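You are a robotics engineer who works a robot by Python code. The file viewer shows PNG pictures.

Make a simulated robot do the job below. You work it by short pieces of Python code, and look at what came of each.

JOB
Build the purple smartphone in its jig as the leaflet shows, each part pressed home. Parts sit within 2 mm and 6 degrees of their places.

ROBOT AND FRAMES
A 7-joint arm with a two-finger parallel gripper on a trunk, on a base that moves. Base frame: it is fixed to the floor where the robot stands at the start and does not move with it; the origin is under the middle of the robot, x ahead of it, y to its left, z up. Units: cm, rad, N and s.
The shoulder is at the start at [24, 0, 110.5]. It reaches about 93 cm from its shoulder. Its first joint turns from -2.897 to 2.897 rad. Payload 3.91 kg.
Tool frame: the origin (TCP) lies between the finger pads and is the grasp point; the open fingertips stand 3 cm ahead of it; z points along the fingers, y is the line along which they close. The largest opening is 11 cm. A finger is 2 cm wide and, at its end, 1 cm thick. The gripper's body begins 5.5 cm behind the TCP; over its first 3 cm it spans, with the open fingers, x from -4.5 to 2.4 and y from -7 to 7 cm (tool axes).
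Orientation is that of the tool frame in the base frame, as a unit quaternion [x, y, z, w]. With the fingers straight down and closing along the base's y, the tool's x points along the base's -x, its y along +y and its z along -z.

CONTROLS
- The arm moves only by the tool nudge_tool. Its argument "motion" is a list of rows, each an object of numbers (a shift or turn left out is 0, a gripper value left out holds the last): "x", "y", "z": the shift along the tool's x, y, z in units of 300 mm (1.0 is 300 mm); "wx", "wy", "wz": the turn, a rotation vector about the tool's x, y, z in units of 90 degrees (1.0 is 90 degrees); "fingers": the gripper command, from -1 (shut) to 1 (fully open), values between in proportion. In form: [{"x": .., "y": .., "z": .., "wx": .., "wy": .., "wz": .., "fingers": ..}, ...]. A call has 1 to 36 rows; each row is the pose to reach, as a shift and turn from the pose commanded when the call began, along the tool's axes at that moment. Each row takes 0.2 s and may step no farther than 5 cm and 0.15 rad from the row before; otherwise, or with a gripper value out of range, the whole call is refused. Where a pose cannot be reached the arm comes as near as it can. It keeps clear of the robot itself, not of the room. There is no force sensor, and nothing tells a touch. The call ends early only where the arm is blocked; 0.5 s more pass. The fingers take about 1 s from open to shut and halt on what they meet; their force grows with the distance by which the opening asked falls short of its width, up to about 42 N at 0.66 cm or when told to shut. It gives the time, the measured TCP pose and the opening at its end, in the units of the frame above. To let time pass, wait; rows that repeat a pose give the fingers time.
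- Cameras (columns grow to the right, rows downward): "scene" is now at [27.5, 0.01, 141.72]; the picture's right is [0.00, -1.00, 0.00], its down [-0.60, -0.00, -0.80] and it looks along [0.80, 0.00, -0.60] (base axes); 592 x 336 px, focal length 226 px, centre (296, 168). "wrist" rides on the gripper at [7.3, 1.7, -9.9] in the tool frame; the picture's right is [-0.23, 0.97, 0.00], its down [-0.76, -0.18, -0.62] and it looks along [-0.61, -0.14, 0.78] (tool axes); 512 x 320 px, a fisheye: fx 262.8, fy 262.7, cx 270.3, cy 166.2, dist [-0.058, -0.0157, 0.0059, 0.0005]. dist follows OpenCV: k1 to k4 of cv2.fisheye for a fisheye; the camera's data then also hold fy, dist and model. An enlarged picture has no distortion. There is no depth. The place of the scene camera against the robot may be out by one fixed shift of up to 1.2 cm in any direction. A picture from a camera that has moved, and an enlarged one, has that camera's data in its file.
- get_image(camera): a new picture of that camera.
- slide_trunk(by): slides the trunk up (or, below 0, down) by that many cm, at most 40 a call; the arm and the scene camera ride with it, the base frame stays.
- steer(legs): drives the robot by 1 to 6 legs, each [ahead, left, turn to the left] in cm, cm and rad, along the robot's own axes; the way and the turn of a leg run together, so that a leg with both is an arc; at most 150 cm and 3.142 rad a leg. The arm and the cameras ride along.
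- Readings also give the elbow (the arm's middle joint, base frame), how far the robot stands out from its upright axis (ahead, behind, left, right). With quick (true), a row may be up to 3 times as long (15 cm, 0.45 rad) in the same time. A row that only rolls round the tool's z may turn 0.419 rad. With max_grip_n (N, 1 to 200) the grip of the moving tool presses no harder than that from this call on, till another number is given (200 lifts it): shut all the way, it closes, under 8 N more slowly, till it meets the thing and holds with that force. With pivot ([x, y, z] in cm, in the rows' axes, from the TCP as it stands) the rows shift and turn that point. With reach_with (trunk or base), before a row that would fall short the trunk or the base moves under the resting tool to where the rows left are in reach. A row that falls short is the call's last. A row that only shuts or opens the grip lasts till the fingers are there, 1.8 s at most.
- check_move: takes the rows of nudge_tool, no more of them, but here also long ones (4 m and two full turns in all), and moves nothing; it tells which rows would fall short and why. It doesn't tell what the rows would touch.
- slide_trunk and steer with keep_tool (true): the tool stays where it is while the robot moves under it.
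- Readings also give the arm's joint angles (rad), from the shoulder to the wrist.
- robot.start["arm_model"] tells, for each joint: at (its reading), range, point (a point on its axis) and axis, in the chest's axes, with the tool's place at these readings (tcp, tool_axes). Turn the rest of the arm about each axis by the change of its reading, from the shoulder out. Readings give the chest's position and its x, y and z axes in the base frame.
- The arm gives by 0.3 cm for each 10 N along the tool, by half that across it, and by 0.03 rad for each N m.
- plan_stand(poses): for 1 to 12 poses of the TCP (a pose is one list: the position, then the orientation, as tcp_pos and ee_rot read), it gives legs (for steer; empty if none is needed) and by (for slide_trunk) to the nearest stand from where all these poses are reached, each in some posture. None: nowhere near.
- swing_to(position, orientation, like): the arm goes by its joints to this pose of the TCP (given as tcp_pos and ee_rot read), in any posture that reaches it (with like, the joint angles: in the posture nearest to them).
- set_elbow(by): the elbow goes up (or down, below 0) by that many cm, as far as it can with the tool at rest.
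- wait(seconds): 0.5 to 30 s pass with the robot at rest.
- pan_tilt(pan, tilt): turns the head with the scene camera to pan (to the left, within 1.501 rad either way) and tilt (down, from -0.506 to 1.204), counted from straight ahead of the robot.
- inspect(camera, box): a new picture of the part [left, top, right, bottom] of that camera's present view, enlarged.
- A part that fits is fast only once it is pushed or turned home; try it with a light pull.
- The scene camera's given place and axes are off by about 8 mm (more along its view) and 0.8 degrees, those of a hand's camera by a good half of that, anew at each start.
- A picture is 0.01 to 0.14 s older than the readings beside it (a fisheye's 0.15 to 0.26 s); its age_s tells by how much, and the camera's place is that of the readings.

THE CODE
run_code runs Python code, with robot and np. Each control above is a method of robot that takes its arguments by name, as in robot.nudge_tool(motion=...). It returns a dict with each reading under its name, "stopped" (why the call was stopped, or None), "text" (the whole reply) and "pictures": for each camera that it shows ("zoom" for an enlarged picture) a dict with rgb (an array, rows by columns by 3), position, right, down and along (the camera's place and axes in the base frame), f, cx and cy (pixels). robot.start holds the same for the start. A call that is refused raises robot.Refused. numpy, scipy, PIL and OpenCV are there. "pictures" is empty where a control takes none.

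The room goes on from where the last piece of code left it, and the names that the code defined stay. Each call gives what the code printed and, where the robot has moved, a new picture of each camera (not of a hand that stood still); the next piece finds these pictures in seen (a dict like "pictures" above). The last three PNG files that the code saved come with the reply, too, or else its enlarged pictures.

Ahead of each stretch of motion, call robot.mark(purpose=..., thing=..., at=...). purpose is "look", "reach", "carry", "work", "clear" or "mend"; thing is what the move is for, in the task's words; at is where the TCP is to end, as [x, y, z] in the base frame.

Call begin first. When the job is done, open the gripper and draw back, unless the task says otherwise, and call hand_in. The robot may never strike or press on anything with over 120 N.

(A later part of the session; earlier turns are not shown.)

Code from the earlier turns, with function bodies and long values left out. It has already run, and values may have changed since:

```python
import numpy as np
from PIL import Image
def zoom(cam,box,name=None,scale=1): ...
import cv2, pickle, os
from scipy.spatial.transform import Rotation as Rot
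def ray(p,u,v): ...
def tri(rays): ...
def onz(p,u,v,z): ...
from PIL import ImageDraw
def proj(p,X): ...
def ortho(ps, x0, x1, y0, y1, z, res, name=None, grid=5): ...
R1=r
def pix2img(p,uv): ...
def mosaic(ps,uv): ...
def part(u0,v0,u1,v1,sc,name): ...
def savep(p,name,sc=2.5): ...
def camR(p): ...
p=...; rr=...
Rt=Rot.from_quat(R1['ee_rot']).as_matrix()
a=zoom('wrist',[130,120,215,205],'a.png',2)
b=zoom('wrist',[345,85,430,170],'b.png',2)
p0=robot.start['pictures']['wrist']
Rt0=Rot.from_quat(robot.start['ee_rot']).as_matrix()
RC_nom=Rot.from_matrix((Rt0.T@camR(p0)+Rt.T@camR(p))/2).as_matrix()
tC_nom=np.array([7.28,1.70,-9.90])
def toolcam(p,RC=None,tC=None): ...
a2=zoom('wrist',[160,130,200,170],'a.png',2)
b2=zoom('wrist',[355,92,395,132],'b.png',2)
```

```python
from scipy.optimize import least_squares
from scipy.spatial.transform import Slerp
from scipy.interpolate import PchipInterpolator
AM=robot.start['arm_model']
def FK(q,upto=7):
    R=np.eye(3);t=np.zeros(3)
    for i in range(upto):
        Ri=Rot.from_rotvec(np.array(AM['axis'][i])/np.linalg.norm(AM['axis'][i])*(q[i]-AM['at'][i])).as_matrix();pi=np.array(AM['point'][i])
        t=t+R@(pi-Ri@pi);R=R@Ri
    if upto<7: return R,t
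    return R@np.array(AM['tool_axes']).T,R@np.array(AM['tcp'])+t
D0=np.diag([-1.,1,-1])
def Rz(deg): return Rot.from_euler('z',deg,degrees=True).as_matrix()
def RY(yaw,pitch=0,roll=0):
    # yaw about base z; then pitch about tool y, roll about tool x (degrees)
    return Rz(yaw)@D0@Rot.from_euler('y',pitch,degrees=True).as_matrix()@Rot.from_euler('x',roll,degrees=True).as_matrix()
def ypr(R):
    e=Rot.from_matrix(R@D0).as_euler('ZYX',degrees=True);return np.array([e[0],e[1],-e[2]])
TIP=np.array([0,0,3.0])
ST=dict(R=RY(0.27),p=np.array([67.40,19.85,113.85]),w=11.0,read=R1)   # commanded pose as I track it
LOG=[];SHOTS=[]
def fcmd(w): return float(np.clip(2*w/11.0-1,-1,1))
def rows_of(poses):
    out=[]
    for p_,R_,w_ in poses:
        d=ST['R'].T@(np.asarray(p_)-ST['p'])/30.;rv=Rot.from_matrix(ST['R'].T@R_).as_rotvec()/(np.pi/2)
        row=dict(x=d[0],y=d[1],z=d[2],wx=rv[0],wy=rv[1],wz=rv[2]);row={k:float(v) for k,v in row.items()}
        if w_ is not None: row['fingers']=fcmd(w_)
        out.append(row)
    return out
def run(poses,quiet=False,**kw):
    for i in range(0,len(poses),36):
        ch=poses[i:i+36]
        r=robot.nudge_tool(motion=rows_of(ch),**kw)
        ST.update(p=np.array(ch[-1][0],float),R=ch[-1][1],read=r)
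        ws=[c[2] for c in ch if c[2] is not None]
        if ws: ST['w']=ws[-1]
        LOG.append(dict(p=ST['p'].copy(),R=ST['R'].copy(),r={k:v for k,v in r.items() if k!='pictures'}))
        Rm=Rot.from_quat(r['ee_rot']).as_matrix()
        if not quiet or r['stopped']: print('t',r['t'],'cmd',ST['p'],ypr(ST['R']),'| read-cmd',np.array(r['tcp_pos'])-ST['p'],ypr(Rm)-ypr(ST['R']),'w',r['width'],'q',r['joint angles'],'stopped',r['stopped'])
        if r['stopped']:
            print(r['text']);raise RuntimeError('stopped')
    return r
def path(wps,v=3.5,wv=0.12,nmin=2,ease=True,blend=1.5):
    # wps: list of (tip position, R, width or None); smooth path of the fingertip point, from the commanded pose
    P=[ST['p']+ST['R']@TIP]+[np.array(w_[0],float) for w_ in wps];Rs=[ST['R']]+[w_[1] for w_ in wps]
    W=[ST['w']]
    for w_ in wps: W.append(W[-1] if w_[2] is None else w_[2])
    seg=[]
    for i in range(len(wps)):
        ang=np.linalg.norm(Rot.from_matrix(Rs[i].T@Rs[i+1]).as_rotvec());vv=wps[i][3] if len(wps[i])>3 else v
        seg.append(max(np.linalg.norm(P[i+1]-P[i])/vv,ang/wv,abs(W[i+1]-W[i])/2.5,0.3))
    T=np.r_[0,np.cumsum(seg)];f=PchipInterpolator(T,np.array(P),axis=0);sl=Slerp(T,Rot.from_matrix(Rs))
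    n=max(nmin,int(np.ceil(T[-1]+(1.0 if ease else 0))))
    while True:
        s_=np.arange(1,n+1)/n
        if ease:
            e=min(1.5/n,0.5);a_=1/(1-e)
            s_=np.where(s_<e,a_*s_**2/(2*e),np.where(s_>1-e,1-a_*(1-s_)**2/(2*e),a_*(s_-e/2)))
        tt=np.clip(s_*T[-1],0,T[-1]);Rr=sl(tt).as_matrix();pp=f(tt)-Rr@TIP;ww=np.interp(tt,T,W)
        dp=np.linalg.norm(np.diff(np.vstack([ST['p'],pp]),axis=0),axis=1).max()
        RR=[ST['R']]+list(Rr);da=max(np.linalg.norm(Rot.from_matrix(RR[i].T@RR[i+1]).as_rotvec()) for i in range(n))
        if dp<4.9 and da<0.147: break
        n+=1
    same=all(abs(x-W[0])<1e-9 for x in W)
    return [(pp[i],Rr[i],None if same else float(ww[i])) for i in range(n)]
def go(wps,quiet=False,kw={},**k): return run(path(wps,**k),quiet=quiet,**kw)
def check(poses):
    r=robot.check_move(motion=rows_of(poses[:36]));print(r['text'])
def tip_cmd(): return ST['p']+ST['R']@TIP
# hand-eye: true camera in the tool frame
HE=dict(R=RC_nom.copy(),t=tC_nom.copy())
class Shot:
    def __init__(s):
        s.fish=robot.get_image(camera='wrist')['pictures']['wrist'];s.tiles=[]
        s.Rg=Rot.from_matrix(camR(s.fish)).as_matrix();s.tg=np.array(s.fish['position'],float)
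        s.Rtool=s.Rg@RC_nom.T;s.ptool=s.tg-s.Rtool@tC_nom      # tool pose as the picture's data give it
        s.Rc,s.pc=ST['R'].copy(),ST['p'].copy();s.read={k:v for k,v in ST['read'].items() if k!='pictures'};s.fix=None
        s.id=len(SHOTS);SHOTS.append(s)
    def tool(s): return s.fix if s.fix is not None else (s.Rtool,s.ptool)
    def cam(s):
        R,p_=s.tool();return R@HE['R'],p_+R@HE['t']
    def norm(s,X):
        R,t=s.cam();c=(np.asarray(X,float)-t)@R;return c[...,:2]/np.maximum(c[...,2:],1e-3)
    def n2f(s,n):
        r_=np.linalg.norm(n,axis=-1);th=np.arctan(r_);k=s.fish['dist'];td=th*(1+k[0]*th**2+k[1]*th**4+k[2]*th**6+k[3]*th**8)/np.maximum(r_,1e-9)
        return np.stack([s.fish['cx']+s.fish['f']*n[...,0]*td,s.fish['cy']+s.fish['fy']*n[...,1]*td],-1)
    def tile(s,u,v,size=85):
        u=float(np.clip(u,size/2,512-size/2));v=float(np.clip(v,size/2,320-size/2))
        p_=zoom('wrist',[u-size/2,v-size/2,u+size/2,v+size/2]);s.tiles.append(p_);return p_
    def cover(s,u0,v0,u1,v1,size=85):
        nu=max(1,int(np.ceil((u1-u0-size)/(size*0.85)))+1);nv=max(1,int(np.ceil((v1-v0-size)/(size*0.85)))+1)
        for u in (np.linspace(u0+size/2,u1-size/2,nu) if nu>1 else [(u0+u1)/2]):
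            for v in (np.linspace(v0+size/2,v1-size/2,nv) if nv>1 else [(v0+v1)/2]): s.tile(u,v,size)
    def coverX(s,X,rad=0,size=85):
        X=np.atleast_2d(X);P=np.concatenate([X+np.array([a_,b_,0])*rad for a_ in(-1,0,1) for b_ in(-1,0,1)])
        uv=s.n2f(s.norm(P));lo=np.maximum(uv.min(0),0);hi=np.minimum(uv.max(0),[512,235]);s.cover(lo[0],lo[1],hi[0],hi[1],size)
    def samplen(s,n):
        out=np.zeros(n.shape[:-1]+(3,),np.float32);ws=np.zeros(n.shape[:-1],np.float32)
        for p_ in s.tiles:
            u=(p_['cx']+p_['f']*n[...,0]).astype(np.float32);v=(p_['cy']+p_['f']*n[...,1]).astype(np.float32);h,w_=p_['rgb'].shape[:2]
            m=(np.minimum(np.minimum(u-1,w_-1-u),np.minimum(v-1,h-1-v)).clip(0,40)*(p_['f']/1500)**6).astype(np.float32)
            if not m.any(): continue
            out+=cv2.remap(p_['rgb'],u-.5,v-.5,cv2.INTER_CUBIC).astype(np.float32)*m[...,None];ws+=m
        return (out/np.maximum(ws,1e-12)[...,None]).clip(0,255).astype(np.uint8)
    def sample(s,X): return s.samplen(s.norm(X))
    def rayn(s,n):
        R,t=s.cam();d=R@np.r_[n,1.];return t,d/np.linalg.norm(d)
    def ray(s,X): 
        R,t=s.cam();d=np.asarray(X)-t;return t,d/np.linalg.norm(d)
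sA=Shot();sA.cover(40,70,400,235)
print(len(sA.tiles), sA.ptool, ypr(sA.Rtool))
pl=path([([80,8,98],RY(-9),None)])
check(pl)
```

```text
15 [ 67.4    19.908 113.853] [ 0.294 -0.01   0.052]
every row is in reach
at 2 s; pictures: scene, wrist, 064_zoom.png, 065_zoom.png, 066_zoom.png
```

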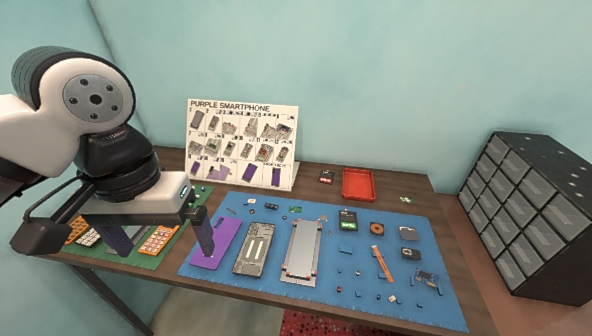

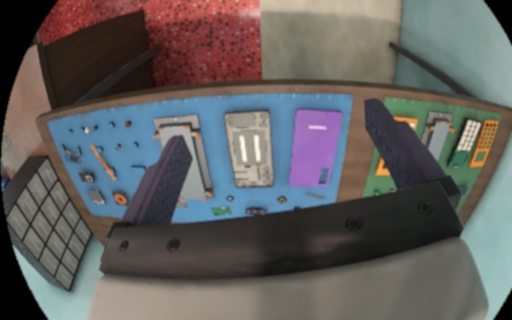

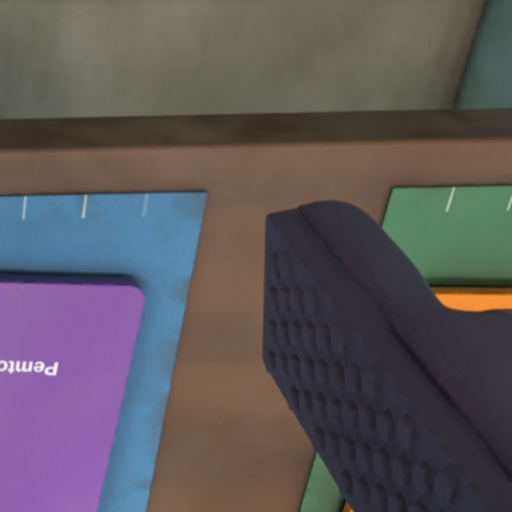

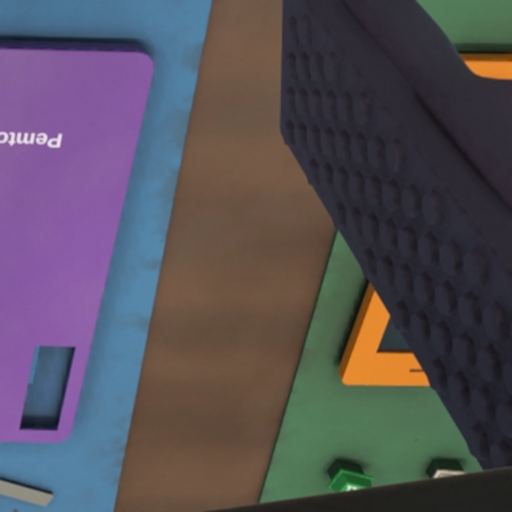

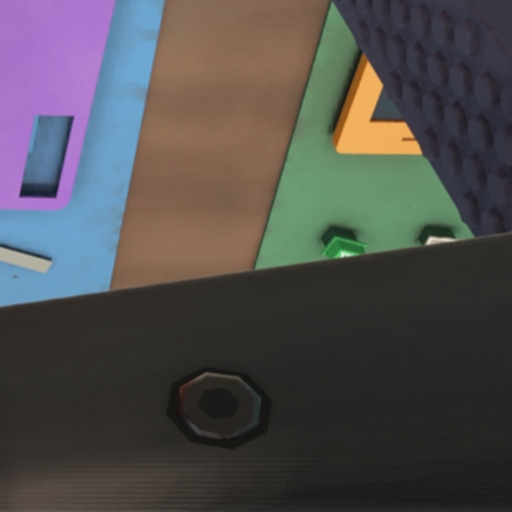

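```python
robot.mark(purpose='reach',thing='phone frame',at=[83,10,100])
go([([83,10,97],RY(-9),None)])
sB=Shot();sB.cover(40,0,470,225)
print(len(sB.tiles), sB.ptool-ST['p'], ypr(sB.Rtool))
def view(s,x0,x1,y0,y1,z,res,name=None,grid=1,yaw=0,org=(0,0),draw=None,gain=1.0):
    # top-down picture at height z, in axes turned by yaw about org; up = +x, left = +y
    xs=x1-(np.arange(int(round((x1-x0)/res)))+.5)*res;ys=y1-(np.arange(int(round((y1-y0)/res)))+.5)*res
    X,Y=np.meshgrid(xs,ys,indexing='ij');P=np.stack([X,Y,np.full_like(X,z)],-1)@Rz(yaw).T+np.array([org[0],org[1],0])
    out=s.sample(P)
    if name:
        im=Image.fromarray((255*(out/255.)**(1/gain)).astype(np.uint8));d=ImageDraw.Draw(im)
        if grid:
            for gx in np.arange(np.ceil(x0/grid)*grid,x1,grid):
                r_=(x1-gx)/res;d.text((2,r_-5),'%g'%round(gx,2),fill=(255,255,0))
                for gy in np.arange(np.ceil(y0/grid)*grid,y1,grid):
                    c=(y1-gy)/res;d.line([c-2,r_,c+2,r_],fill=(255,255,0));d.line([c,r_-2,c,r_+2],fill=(255,255,0))
            for gy in np.arange(np.ceil(y0/grid)*grid,y1,grid):
                c=(y1-gy)/res;d.text((c-6,2),'%g'%round(gy,2),fill=(255,255,0))
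        if draw: draw(d,lambda x,y:((y1-y)/res,(x1-x)/res))
        im.save(name)
    return out
view(sB,73,106,-14,30,85.0,0.025,'a.png',grid=2);
```

```text
t 4.1 cmd [ 83.  10. 100.] [-9.  0. -0.] | read-cmd [ 0.04 -0.12 -0.11] [ 0.053  0.027 -0.343] w 10.99 q [-1.326, 1.765, 1.396, 2.119, 1.318, 1.62, 2.487] stopped None
18 [-0.056 -0.133 -0.089] [-8.998 -0.007 -0.324]
at 4 s; pictures: scene, wrist, a.png
```

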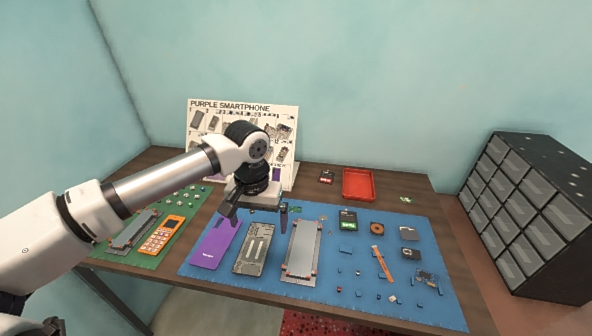

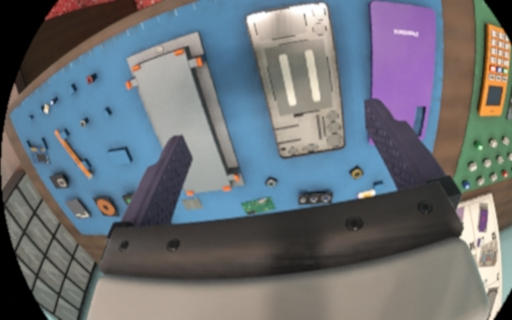

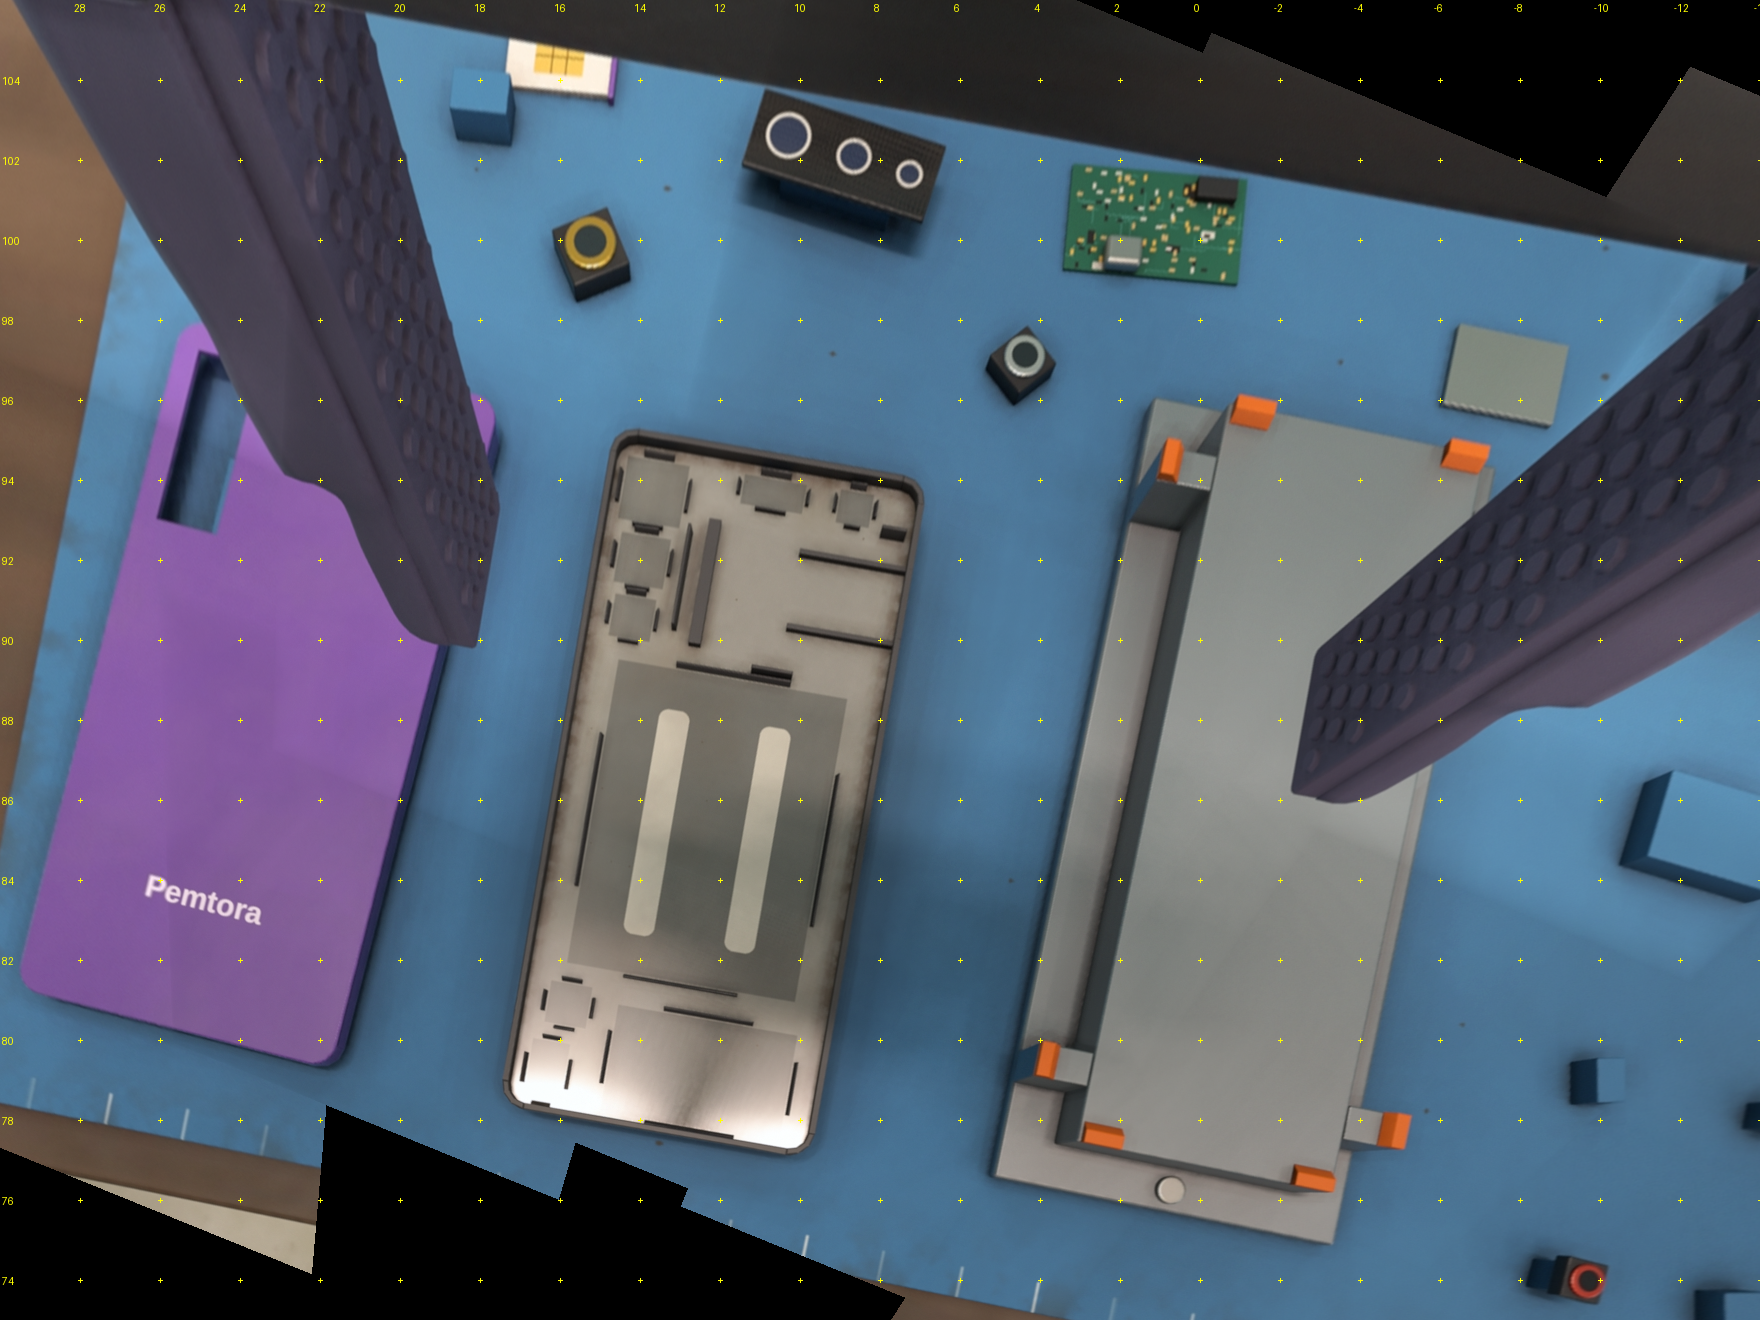

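```python
robot.mark(purpose='reach',thing='phone frame',at=[86.2,12.1,92])
go([([86.2,12.1,89],RY(-9.7),9.6)])
sC=Shot();sC.cover(40,0,470,225)
print(len(sC.tiles), sC.ptool-ST['p'], ypr(sC.Rtool))
view(sC,78,106,-8,28,85.0,0.02,'a.png',grid=2);
```

```text
t 5.6 cmd [86.2 12.1 92. ] [-9.7  0.  -0. ] | read-cmd [-0.06  0.01  0.11] [ 0.297  0.133 -0.219] w 10.12 q [-1.286, 1.665, 1.571, 2.032, 1.487, 1.534, 2.571] stopped None
18 [ 0.009  0.05  -0.029] [-9.491  0.267 -0.175]
at 6 s; pictures: scene, wrist, a.png
```

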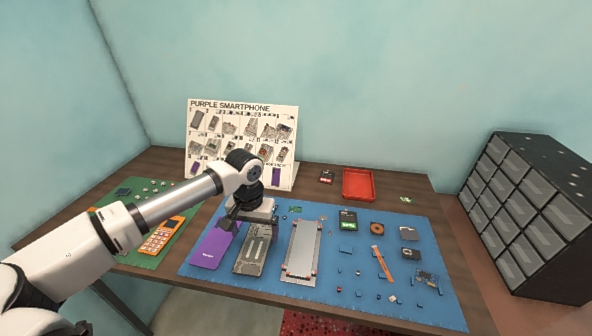

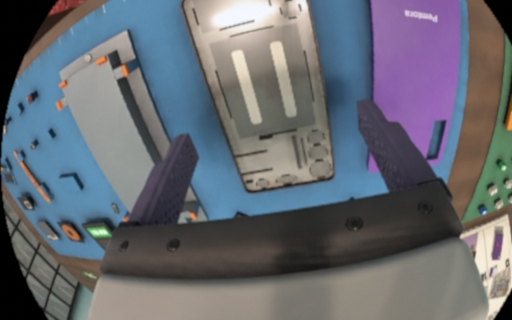

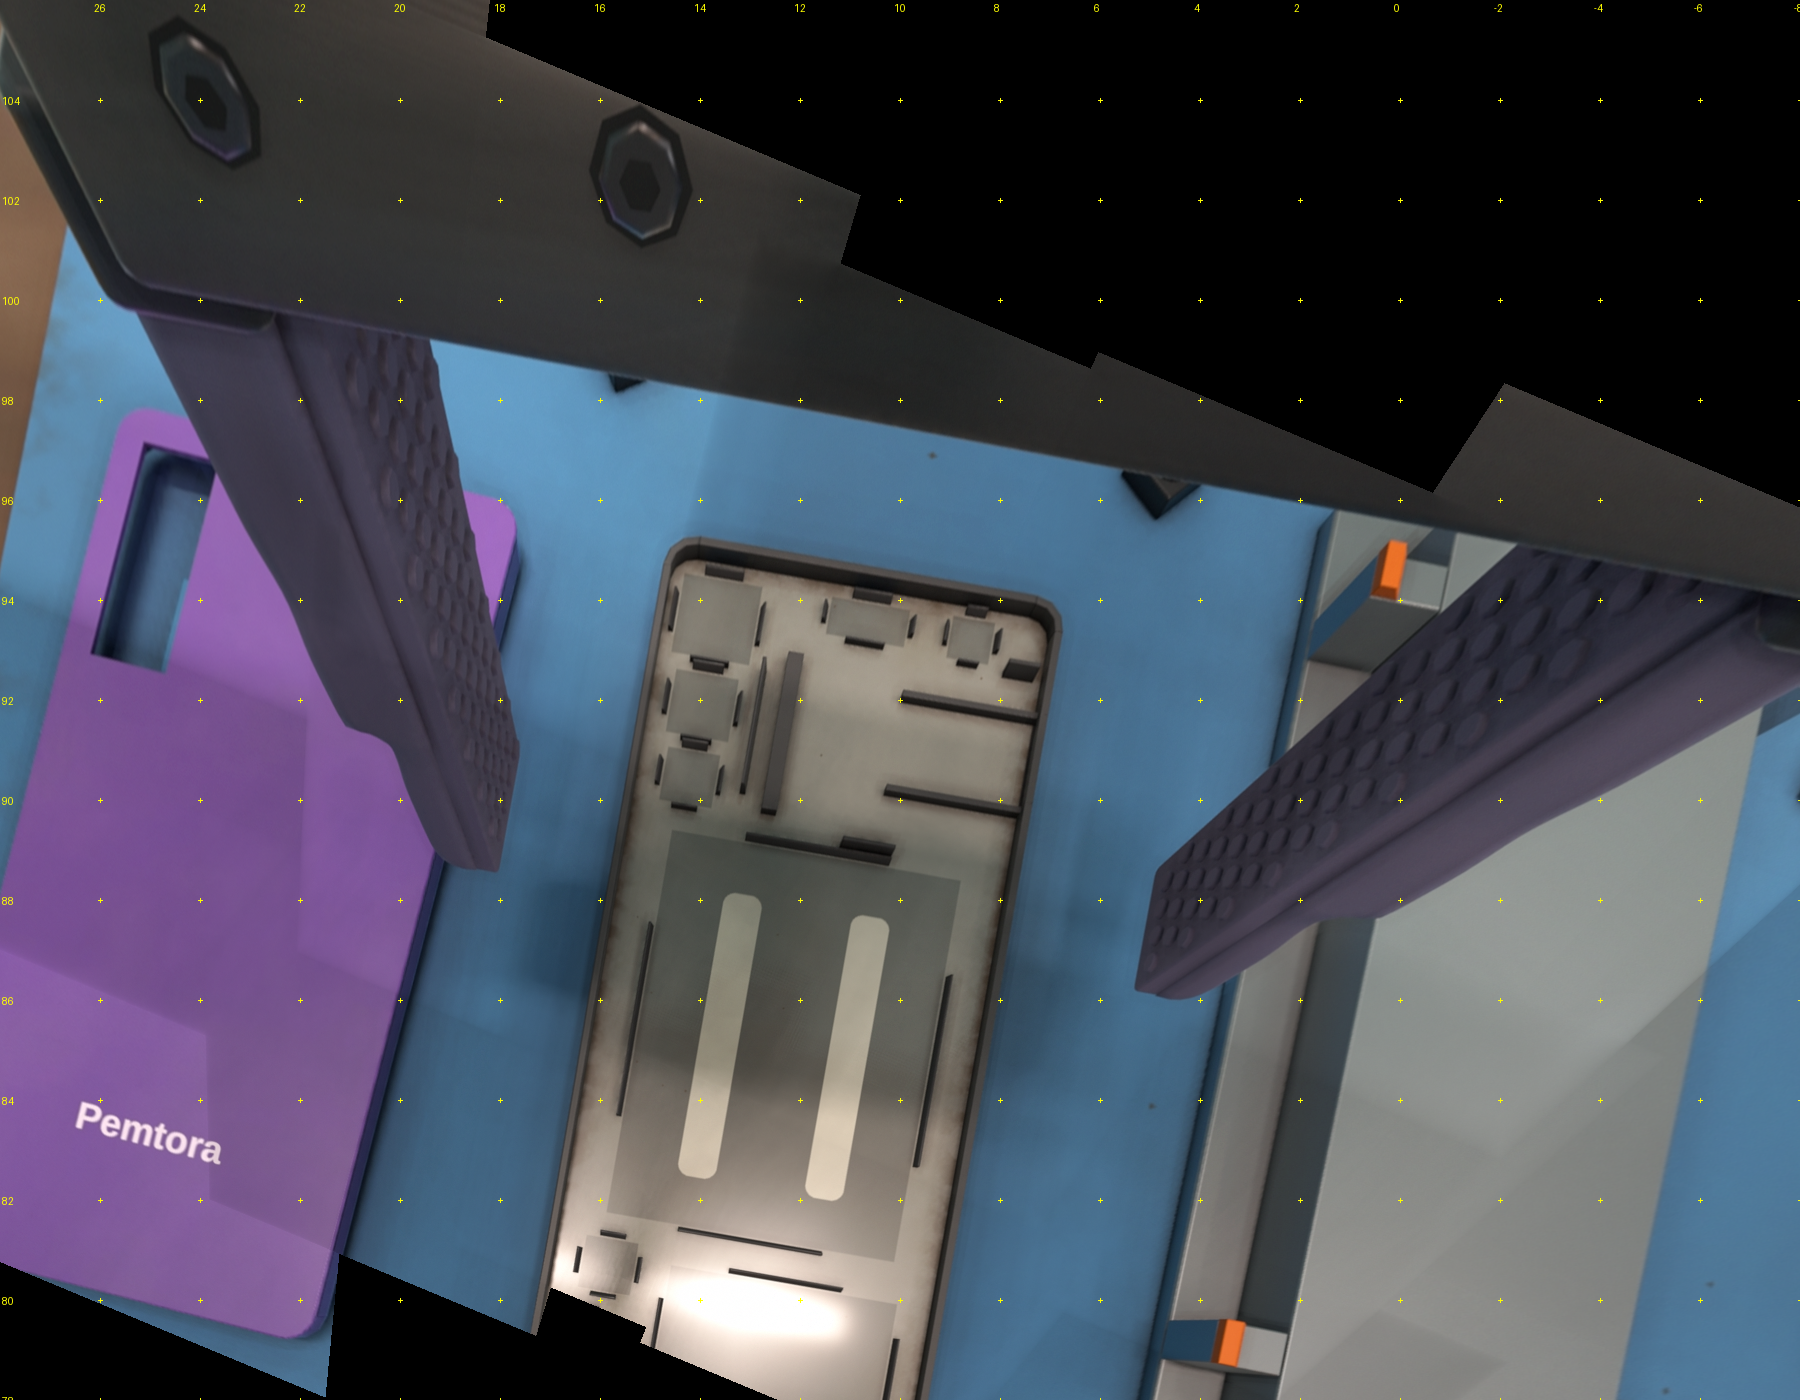

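```python
def gray(im): return cv2.cvtColor(im,cv2.COLOR_RGB2GRAY).astype(np.float32)
def patch(s,X,half,res,yaw=0):
    n=int(round(half/res));g=(np.arange(-n,n+1))*res
    A,B=np.meshgrid(-g,-g,indexing='ij');P=np.stack([A,B,0*A],-1)@Rz(yaw).T+np.asarray(X)
    return s.sample(P)
def subpix(Rm):
    i,j=np.unravel_index(np.argmax(Rm),Rm.shape);sc=Rm[i,j]
    if i in(0,Rm.shape[0]-1) or j in(0,Rm.shape[1]-1): return None
    f=lambda a,b,c:0.5*(a-c)/(a-2*b+c) if (a-2*b+c)<0 else 0
    return i+f(Rm[i-1,j],sc,Rm[i+1,j]),j+f(Rm[i,j-1],sc,Rm[i,j+1]),sc
def hp(im,sig=8):
    g=np.log(gray(im)+8);return (cv2.GaussianBlur(g,(0,0),1.0)-cv2.GaussianBlur(g,(0,0),sig*2))
def match(s0,s1,X,half=0.3,search=0.3,res=0.015,X1=None):
    t=patch(s0,X,half,res);X1=X if X1 is None else X1;im=patch(s1,X1,half+search,res)
    if (t.sum(-1)==0).any() or (im.sum(-1)==0).mean()>0.0: return None
    Rm=cv2.matchTemplate(cv2.GaussianBlur(gray(im),(0,0),1),cv2.GaussianBlur(gray(t),(0,0),1),cv2.TM_CCOEFF_NORMED);m=subpix(Rm)
    if m is None: return None
    c=(Rm.shape[0]-1)/2
    return np.asarray(X1)+np.array([-(m[0]-c)*res,-(m[1]-c)*res,0]),m[2]
def corners(s,x0,x1,y0,y1,z,res=0.025,n=400,q=0.004,md=0.4):
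    im=view(s,x0,x1,y0,y1,z,res);g=np.log(gray(im)+10);m=cv2.erode((im.sum(-1)>0).astype(np.uint8),np.ones((31,31),np.uint8))
    c=cv2.goodFeaturesToTrack(cv2.GaussianBlur(g,(0,0),1.2),n,q,md/res,mask=m,blockSize=7)[:,0]
    return np.stack([x1-(c[:,1]+.5)*res,y1-(c[:,0]+.5)*res,np.full(len(c),z)],1)
def ongripper(s,X,w=None,mar=0.25):
    # True where the line of sight to X passes the fingers or the gripper's body
    R,p_=s.tool();w=s.read['width'] if w is None else w
    Xt=(np.atleast_2d(X)-p_)@R;o=HE['t'];out=np.zeros(len(Xt),bool)
    for z in np.arange(-6,3.2,0.2):
        P=o+(Xt-o)*((z-o[2])/(Xt[:,2]-o[2]))[:,None]
        th=1.0 if z>0.5 else 2.3
        out|=(np.abs(P[:,0])<1.1+mar+max(0,-z)*0.1)&(np.abs(P[:,1])>w/2-mar)&(np.abs(P[:,1])<w/2+th+mar)&(Xt[:,2]>z)
        if z<-5.3: out|=(P[:,0]<2.4+mar)
    return out
TR=[]
C=corners(sB,73,106,-25,30,85.0,n=700);C=C[~ongripper(sB,C)]
for X in C:
    ob={sB.id:sB.norm(X)};Xc=X.copy();ok=True
    for s_ in (sA,sC):
        if ongripper(s_,X)[0]: continue
        m=match(sB,s_,X,0.35,0.9,0.025)
        if m is None or m[1]<0.8: continue
        Y,e=tri([sB.ray(X),s_.ray(m[0])])
        if e[0]>0.15 or not 83.3<Y[2]<88: continue
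        o_,d=sB.ray(X);Y0=o_+d*(Y[2]-o_[2])/d[2];o_,d=s_.ray(m[0]);Y1=o_+d*(Y[2]-o_[2])/d[2]
        m=match(sB,s_,Y0,0.25,0.15,0.015,Y1)
        if m is None or m[1]<0.9: continue
        ob[s_.id]=s_.norm(m[0]);Xc=Y
    if len(ob)>1: TR.append(dict(X=Xc,ob=ob))
print(len(C),len(TR),sum(len(t['ob'])==3 for t in TR))
# fingertip corners seen in this close view
for nm,(u,v) in dict(a=(187,145),b=(365,112)).items(): zoom('wrist',[u-25,v-25,u+25,v+25],nm+'.png',2)
FC1=zoom('wrist',[187-25,145-25,187+25,145+25]);FC2=zoom('wrist',[365-25,112-25,365+25,112+25])
```

```text
363 270 127
at 6 s; pictures: a.png, b.png
```

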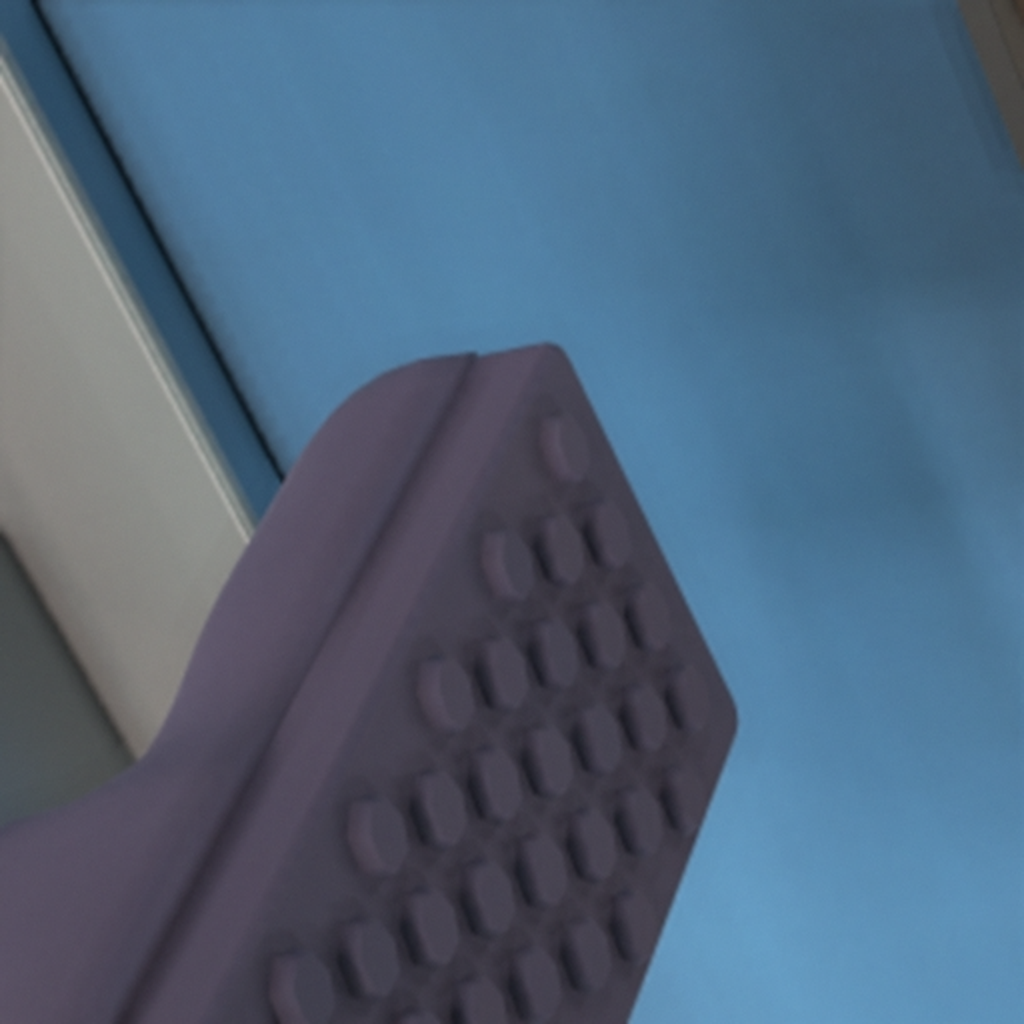

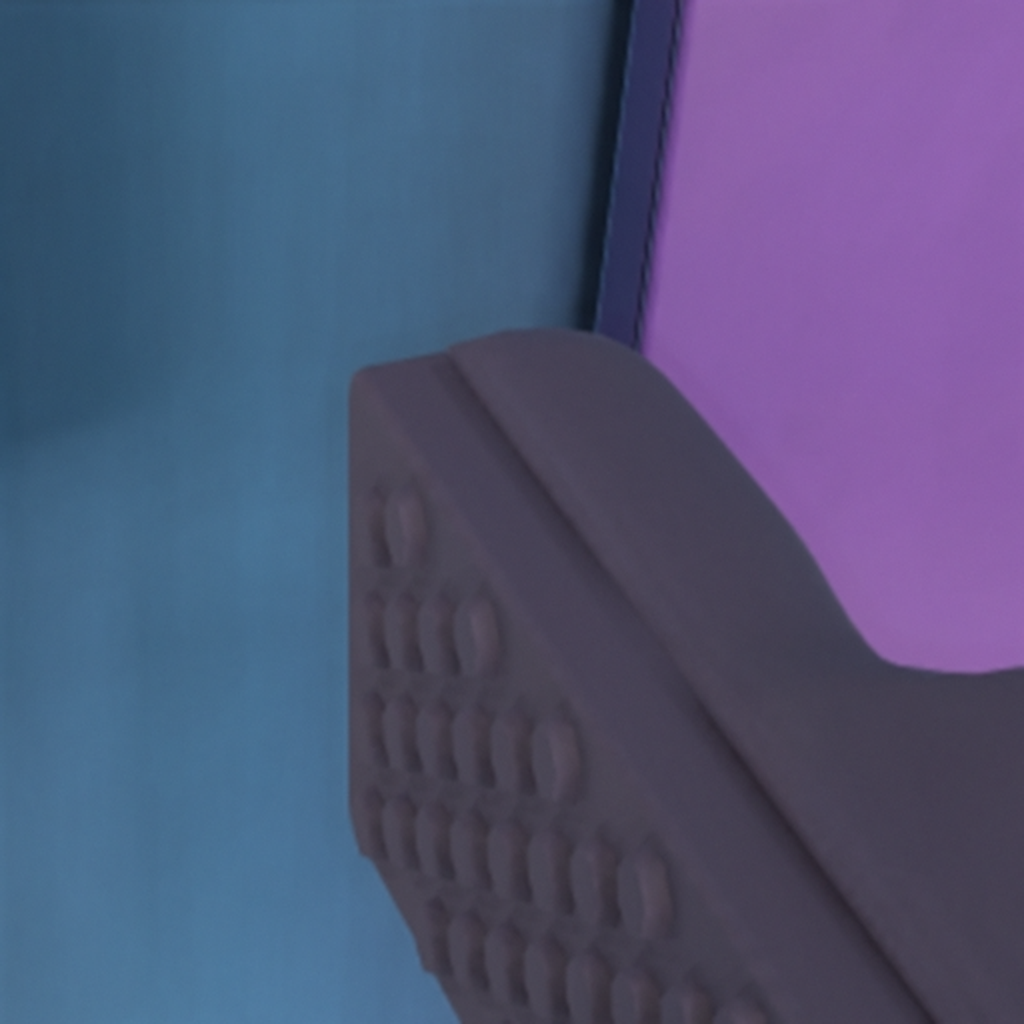

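```python
from scipy.sparse import lil_matrix
def nrm(p_,u,v): return np.array([(u-p_['cx'])/p_['f'],(v-p_['cy'])/p_['f']])
# finger observations: (normalised point, side, kind, width index)
FO=[(nrm(a2,559/2,281/2),-1,1,0),(nrm(a2,752/2,660/2),-1,-1,0),(nrm(b2,306/2,349/2),1,1,0),(nrm(b2,298/2,780/2),1,0,0),
    (nrm(FC1,559/2,340/2),-1,1,1),(nrm(FC1,742/2,720/2),-1,-1,1),(nrm(FC2,351/2,370/2),1,1,1),(nrm(FC2,351/2,790/2),1,0,1)]
FW=[(11.0,0.01),(9.9,0.5)]
def BA(shots,tracks,levels=(),verbose=True,sp=0.04,sr=0.0013):
    ids={s.id:i for i,s in enumerate(shots)};ns=len(shots);nt=len(tracks);nw=len(FW)
    O=[(ids[k],j,n) for j,t in enumerate(tracks) for k,n in t['ob'].items() if k in ids]
    oi=np.array([o[0] for o in O]);oj=np.array([o[1] for o in O]);on=np.array([o[2] for o in O])
    g=8+nw;nl=len(levels)
    x0=np.r_[Rot.from_matrix(RC_nom.T@HE['R']).as_rotvec(),HE['t']-tC_nom,0.95,0.03,[f[0] for f in FW],np.zeros(6*ns),np.concatenate([t['X'] for t in tracks])]
    def un(x):
        Rh=RC_nom@Rot.from_rotvec(x[:3]).as_matrix();th=tC_nom+x[3:6];d=x[g:g+6*ns].reshape(ns,6)
        Rt=Rot.from_rotvec(d[:,:3]).as_matrix()@np.array([s.Rtool for s in shots]);pt=np.array([s.tg for s in shots])+d[:,3:]-Rt@tC_nom
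        return Rh,th,Rt,pt,d,x[g+6*ns:].reshape(nt,3)
    def rob(r): return r/ (1+(r/1.5)**2)**0.25
    def res(x):
        Rh,th,Rt,pt,d,P=un(x);Rc=Rt@Rh;tc=pt+Rt@th
        c=np.einsum('ni,nij->nj',P[oj]-tc[oi],Rc[oi]);r1=rob((c[:,:2]/c[:,2:]-on)*1400/0.5/(1+(on**2).sum(1))[:,None]).ravel()
        r2=(d/np.array([sr]*3+[sp]*3)).ravel();r3=list(x[:3]/0.008)+list(x[3:6]/0.4)+[(x[6]-0.97)/0.06,(x[7]-0.03)/0.03]+[(x[8+i]-FW[i][0])/FW[i][1] for i in range(nw)]
        for n,sd,kd,wi in FO:
            dd=Rh@np.r_[n,1];Y=th+dd*(3-th[2])/dd[2]
            r3+=[(Y[1]-sd*(x[8+wi]/2+x[7]))/0.006,(Y[0]-kd*x[6])/0.012 if kd else 0]
        r4=[rob((P[lv,2]-np.mean(P[lv,2]))/0.015) for lv in levels]
        return np.concatenate([r1,r2,r3]+r4)
    m=len(res(x0));Sp=lil_matrix((m,len(x0)),dtype=int)
    for k in range(len(O)):
        for e in(0,1): Sp[2*k+e,:6]=1;Sp[2*k+e,g+6*oi[k]:g+6*oi[k]+6]=1;Sp[2*k+e,g+6*ns+3*oj[k]:g+6*ns+3*oj[k]+3]=1
    b=2*len(O)
    for k in range(6*ns): Sp[b+k,g+k]=1
    b+=6*ns;n3=8+nw+2*len(FO);Sp[b:b+n3,:g]=1;b+=n3
    for lv in levels:
        for j in lv: Sp[b:b+len(lv),g+6*ns+3*j+2]=1
        b+=len(lv)
    from scipy.optimize._numdiff import approx_derivative,group_columns
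    from scipy.sparse.linalg import spsolve
    import scipy.sparse as sps
    Sp=Sp.tocsr();gr=group_columns(Sp);x=x0.copy();lam=1e-6
    for it in range(40):
        r=res(x);J=approx_derivative(res,x,sparsity=(Sp,gr),abs_step=1e-6,method='2-point').tocsr();H=(J.T@J).tocsc();gv=J.T@r
        for _ in range(8):
            dx=-spsolve(H+sps.diags(lam*H.diagonal()+1e-6).tocsc(),gv)
            if (res(x+dx)**2).sum()<(r**2).sum(): lam=max(lam/10,1e-10);break
            lam*=30
        else: break
        x=x+dx
        if (r**2).sum()-(res(x)**2).sum()<0.02: break
    Rh,th,Rt,pt,d,P=un(x);HE.update(R=Rh,t=th,a=x[6],dl=x[7]);r=res(x)
    for i,s in enumerate(shots): s.fix=(Rt[i],pt[i])
    e=np.linalg.norm(r[:2*len(O)].reshape(-1,2),axis=1)*0.5
    for j,t in enumerate(tracks): t['X']=P[j];t['e']=e[oj==j].max() if (oj==j).any() else 0
    if verbose:
        sd=np.sqrt([spsolve(H+1e-6*sps.eye(len(x)).tocsc(),np.eye(1,len(x),k)[0])[k] for k in range(8)])
        print('it',it,'px err median',np.median(e),'HE rot deg',np.degrees(x[:3]),'t',th,'a,dl,w',x[6:g]);print('sd',np.degrees(sd[:3]),sd[3:])
        for i,s in enumerate(shots): print(s.id,'drot deg',np.degrees(d[i,:3]),'dpos',d[i,3:],'| tip-cmd',pt[i]+Rt[i]@TIP-s.pc-s.Rc@TIP,ypr(Rt[i])-ypr(s.Rc))
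        print('finger res',np.round(r[2*len(O)+6*ns+8+nw:][:2*len(FO)],1))
BA([sA,sB,sC],TR)
TR=[t for t in TR if t['e']<0.9];print(len(TR))
BA([sA,sB,sC],TR)
def dr(d,f):
    for j,t in enumerate(TR):
        o_,dd=sB.ray(t['X']);Y=o_+dd*(85-o_[2])/dd[2];c=f(Y[0],Y[1]);col=(255,0,0) if len(t['ob'])==3 else (255,255,0)
        d.ellipse([c[0]-2,c[1]-2,c[0]+2,c[1]+2],outline=col);d.text((c[0]+3,c[1]-4),'%d:%.2f'%(j,t['X'][2]-84),fill=col)
view(sB,73,106,-14,30,85.0,0.025,'a.png',grid=0,draw=dr);
```

```text
it 24 px err median 0.14334352571655376 HE rot deg [ 0.542  0.096 -0.838] t [  7.531   1.574 -10.293] a,dl,w [ 0.966  0.026 11.    10.102]
sd [0.105 0.107 0.064] [0.049 0.033 0.073 0.008 0.029]
0 drot deg [ 0.062  0.02  -0.012] dpos [-0.042 -0.024 -0.006] | tip-cmd [-0.046  0.044 -0.008] [ 0.012  0.01  -0.01 ]
1 drot deg [-0.039  0.109 -0.024] dpos [ 0.071  0.071 -0.017] | tip-cmd [-0.007 -0.057 -0.117] [-0.022  0.094 -0.268]
2 drot deg [-0.011 -0.088  0.   ] dpos [-0.029 -0.047  0.023] | tip-cmd [-0.012  0.012  0.006] [ 0.209  0.179 -0.179]
finger res [-1.3  0.4  0.  -0.5 -0.6 -0.4 -0.7  0.   0.8  0.4  0.5  0.5  1.  -0.3  0.3  0. ]
249
it 8 px err median 0.13350801490072656 HE rot deg [ 0.524  0.088 -0.839] t [  7.535   1.578 -10.29 ] a,dl,w [ 0.966  0.026 11.    10.102]
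sd [0.105 0.107 0.064] [0.049 0.033 0.073 0.008 0.029]
0 drot deg [ 0.067  0.028 -0.01 ] dpos [-0.042 -0.024 -0.007] | tip-cmd [-0.048  0.045 -0.009] [ 0.013  0.017 -0.015]
1 drot deg [-0.038  0.106 -0.025] dpos [ 0.07   0.071 -0.016] | tip-cmd [-0.008 -0.057 -0.116] [-0.024  0.092 -0.27 ]
2 drot deg [-0.02  -0.093 -0.001] dpos [-0.028 -0.046  0.023] | tip-cmd [-0.01   0.011  0.006] [ 0.208  0.172 -0.171]
finger res [-1.2  0.3 -0.  -0.5 -0.6 -0.4 -0.7  0.   0.9  0.3  0.4  0.5  1.  -0.3  0.3  0. ]
at 6 s; pictures: a.png
```

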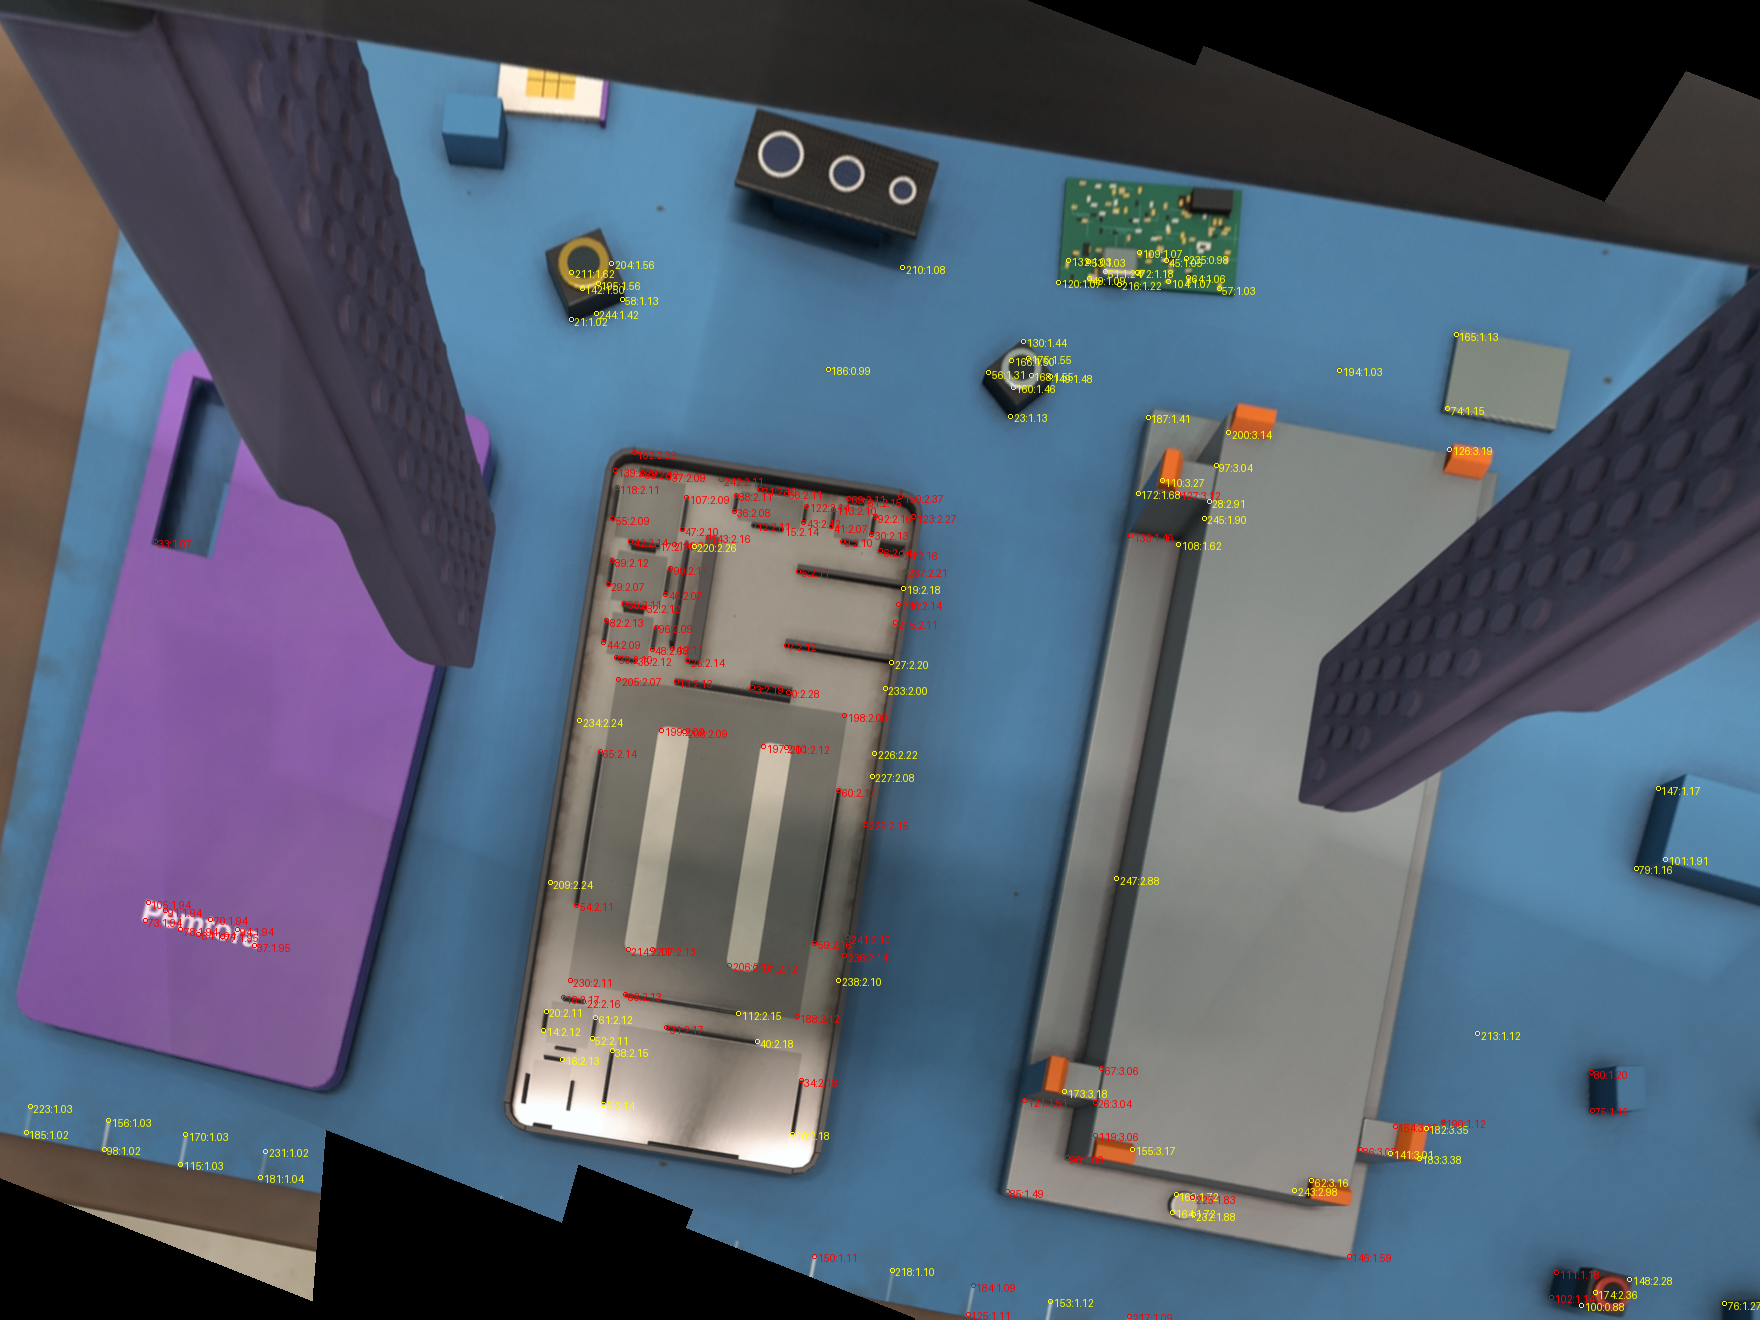

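```python
matlv=[223,185,156,98,170,115,231,181,150,218,184,125,153,217,186,194,213]
fl=[199,208,197,201,214,207,206,205,198,230,188]
for j in matlv: TR[j]['lv']='mat'
for j in fl: TR[j]['lv']='floor0'
def levels(T):
    d={}
    for j,t in enumerate(T):
        if 'lv' in t: d.setdefault(t['lv'],[]).append(j)
    return [v for v in d.values() if len(v)>1]
FW[1]=(10.12,0.02)
BA([sA,sB,sC],TR,levels(TR))
print([round(TR[j]['X'][2],3) for j in matlv]);print([round(TR[j]['X'][2],3) for j in fl])
ZM=np.median([TR[j]['X'][2] for j in matlv]);zf=np.median([TR[j]['X'][2] for j in fl]);print(ZM,zf)
print([(j,TR[j]['X'].round(2)) for j in (67,26,119,86,97,127,154,182,183,110,173,155,62,200,126)])
view(sB,-9,9,-5,5,zf,0.0125,'a.png',yaw=-9.7,org=(86,12.1));
view(sC,0,9,-5,5,zf,0.007,'b.png',yaw=-9.7,org=(86,12.1),gain=1.5);
view(sB,-11,11,-6,6,87.03,0.015,'c.png',yaw=-10.5,org=(85.3,-1.2));
```

```text
it 8 px err median 0.13496812927751659 HE rot deg [ 0.496  0.222 -0.773] t [  7.551   1.538 -10.294] a,dl,w [ 0.964  0.026 11.003 10.108]
sd [0.095 0.068 0.05 ] [0.047 0.021 0.072 0.008 0.029]
0 drot deg [ 0.067  0.012 -0.028] dpos [-0.06  -0.052 -0.012] | tip-cmd [-0.063  0.015 -0.013] [-0.004  0.001 -0.015]
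1 drot deg [-0.022  0.115 -0.037] dpos [ 0.076  0.075 -0.018] | tip-cmd [-0.004 -0.05  -0.119] [-0.035  0.103 -0.284]
2 drot deg [-0.001 -0.092 -0.012] dpos [-0.015 -0.023  0.03 ] | tip-cmd [0.002 0.037 0.012] [ 0.196  0.177 -0.189]
finger res [-1.2  0.6 -0.1 -0.5 -0.6 -0.7 -0.4  0.   0.9  0.6  0.5  0.5  0.7 -0.5  0.2  0. ]
[np.float64(85.078), np.float64(85.077), np.float64(85.078), np.float64(85.076), np.float64(85.076), np.float64(85.077), np.float64(85.074), np.float64(85.077), np.float64(85.083), np.float64(85.079), np.float64(85.078), np.float64(85.082), np.float64(85.08), np.float64(85.075), np.float64(85.077), np.float64(85.078), np.float64(85.078)]
[np.float64(86.124), np.float64(86.124), np.float64(86.124), np.float64(86.125), np.float64(86.125), np.float64(86.126), np.float64(86.126), np.float64(86.123), np.float64(86.122), np.float64(86.126), np.float64(86.125)]
85.07767830357265 86.12484763762276
[(67, array([79.01,  3.31, 87.04])), (26, array([78.24,  3.46, 87.02])), (119, array([77.48,  3.45, 87.04])), (86, array([77.15, -2.62, 87.02])), (97, array([92.86,  0.68, 87.04])), (127, array([92.17,  1.59, 87.12])), (154, array([77.7 , -3.41, 87.04])), (182, array([77.62, -3.92, 87.32])), (183, array([76.94, -3.75, 87.34])), (110, array([92.36,  2.03, 87.27])), (173, array([78.48,  4.21, 87.16])), (155, array([77.15,  2.64, 87.15])), (62, array([76.44, -1.45, 87.13])), (200, array([93.55,  0.44, 87.14])), (126, array([93.14, -4.58, 87.16]))]
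at 6 s; pictures: a.png, b.png, c.png
```

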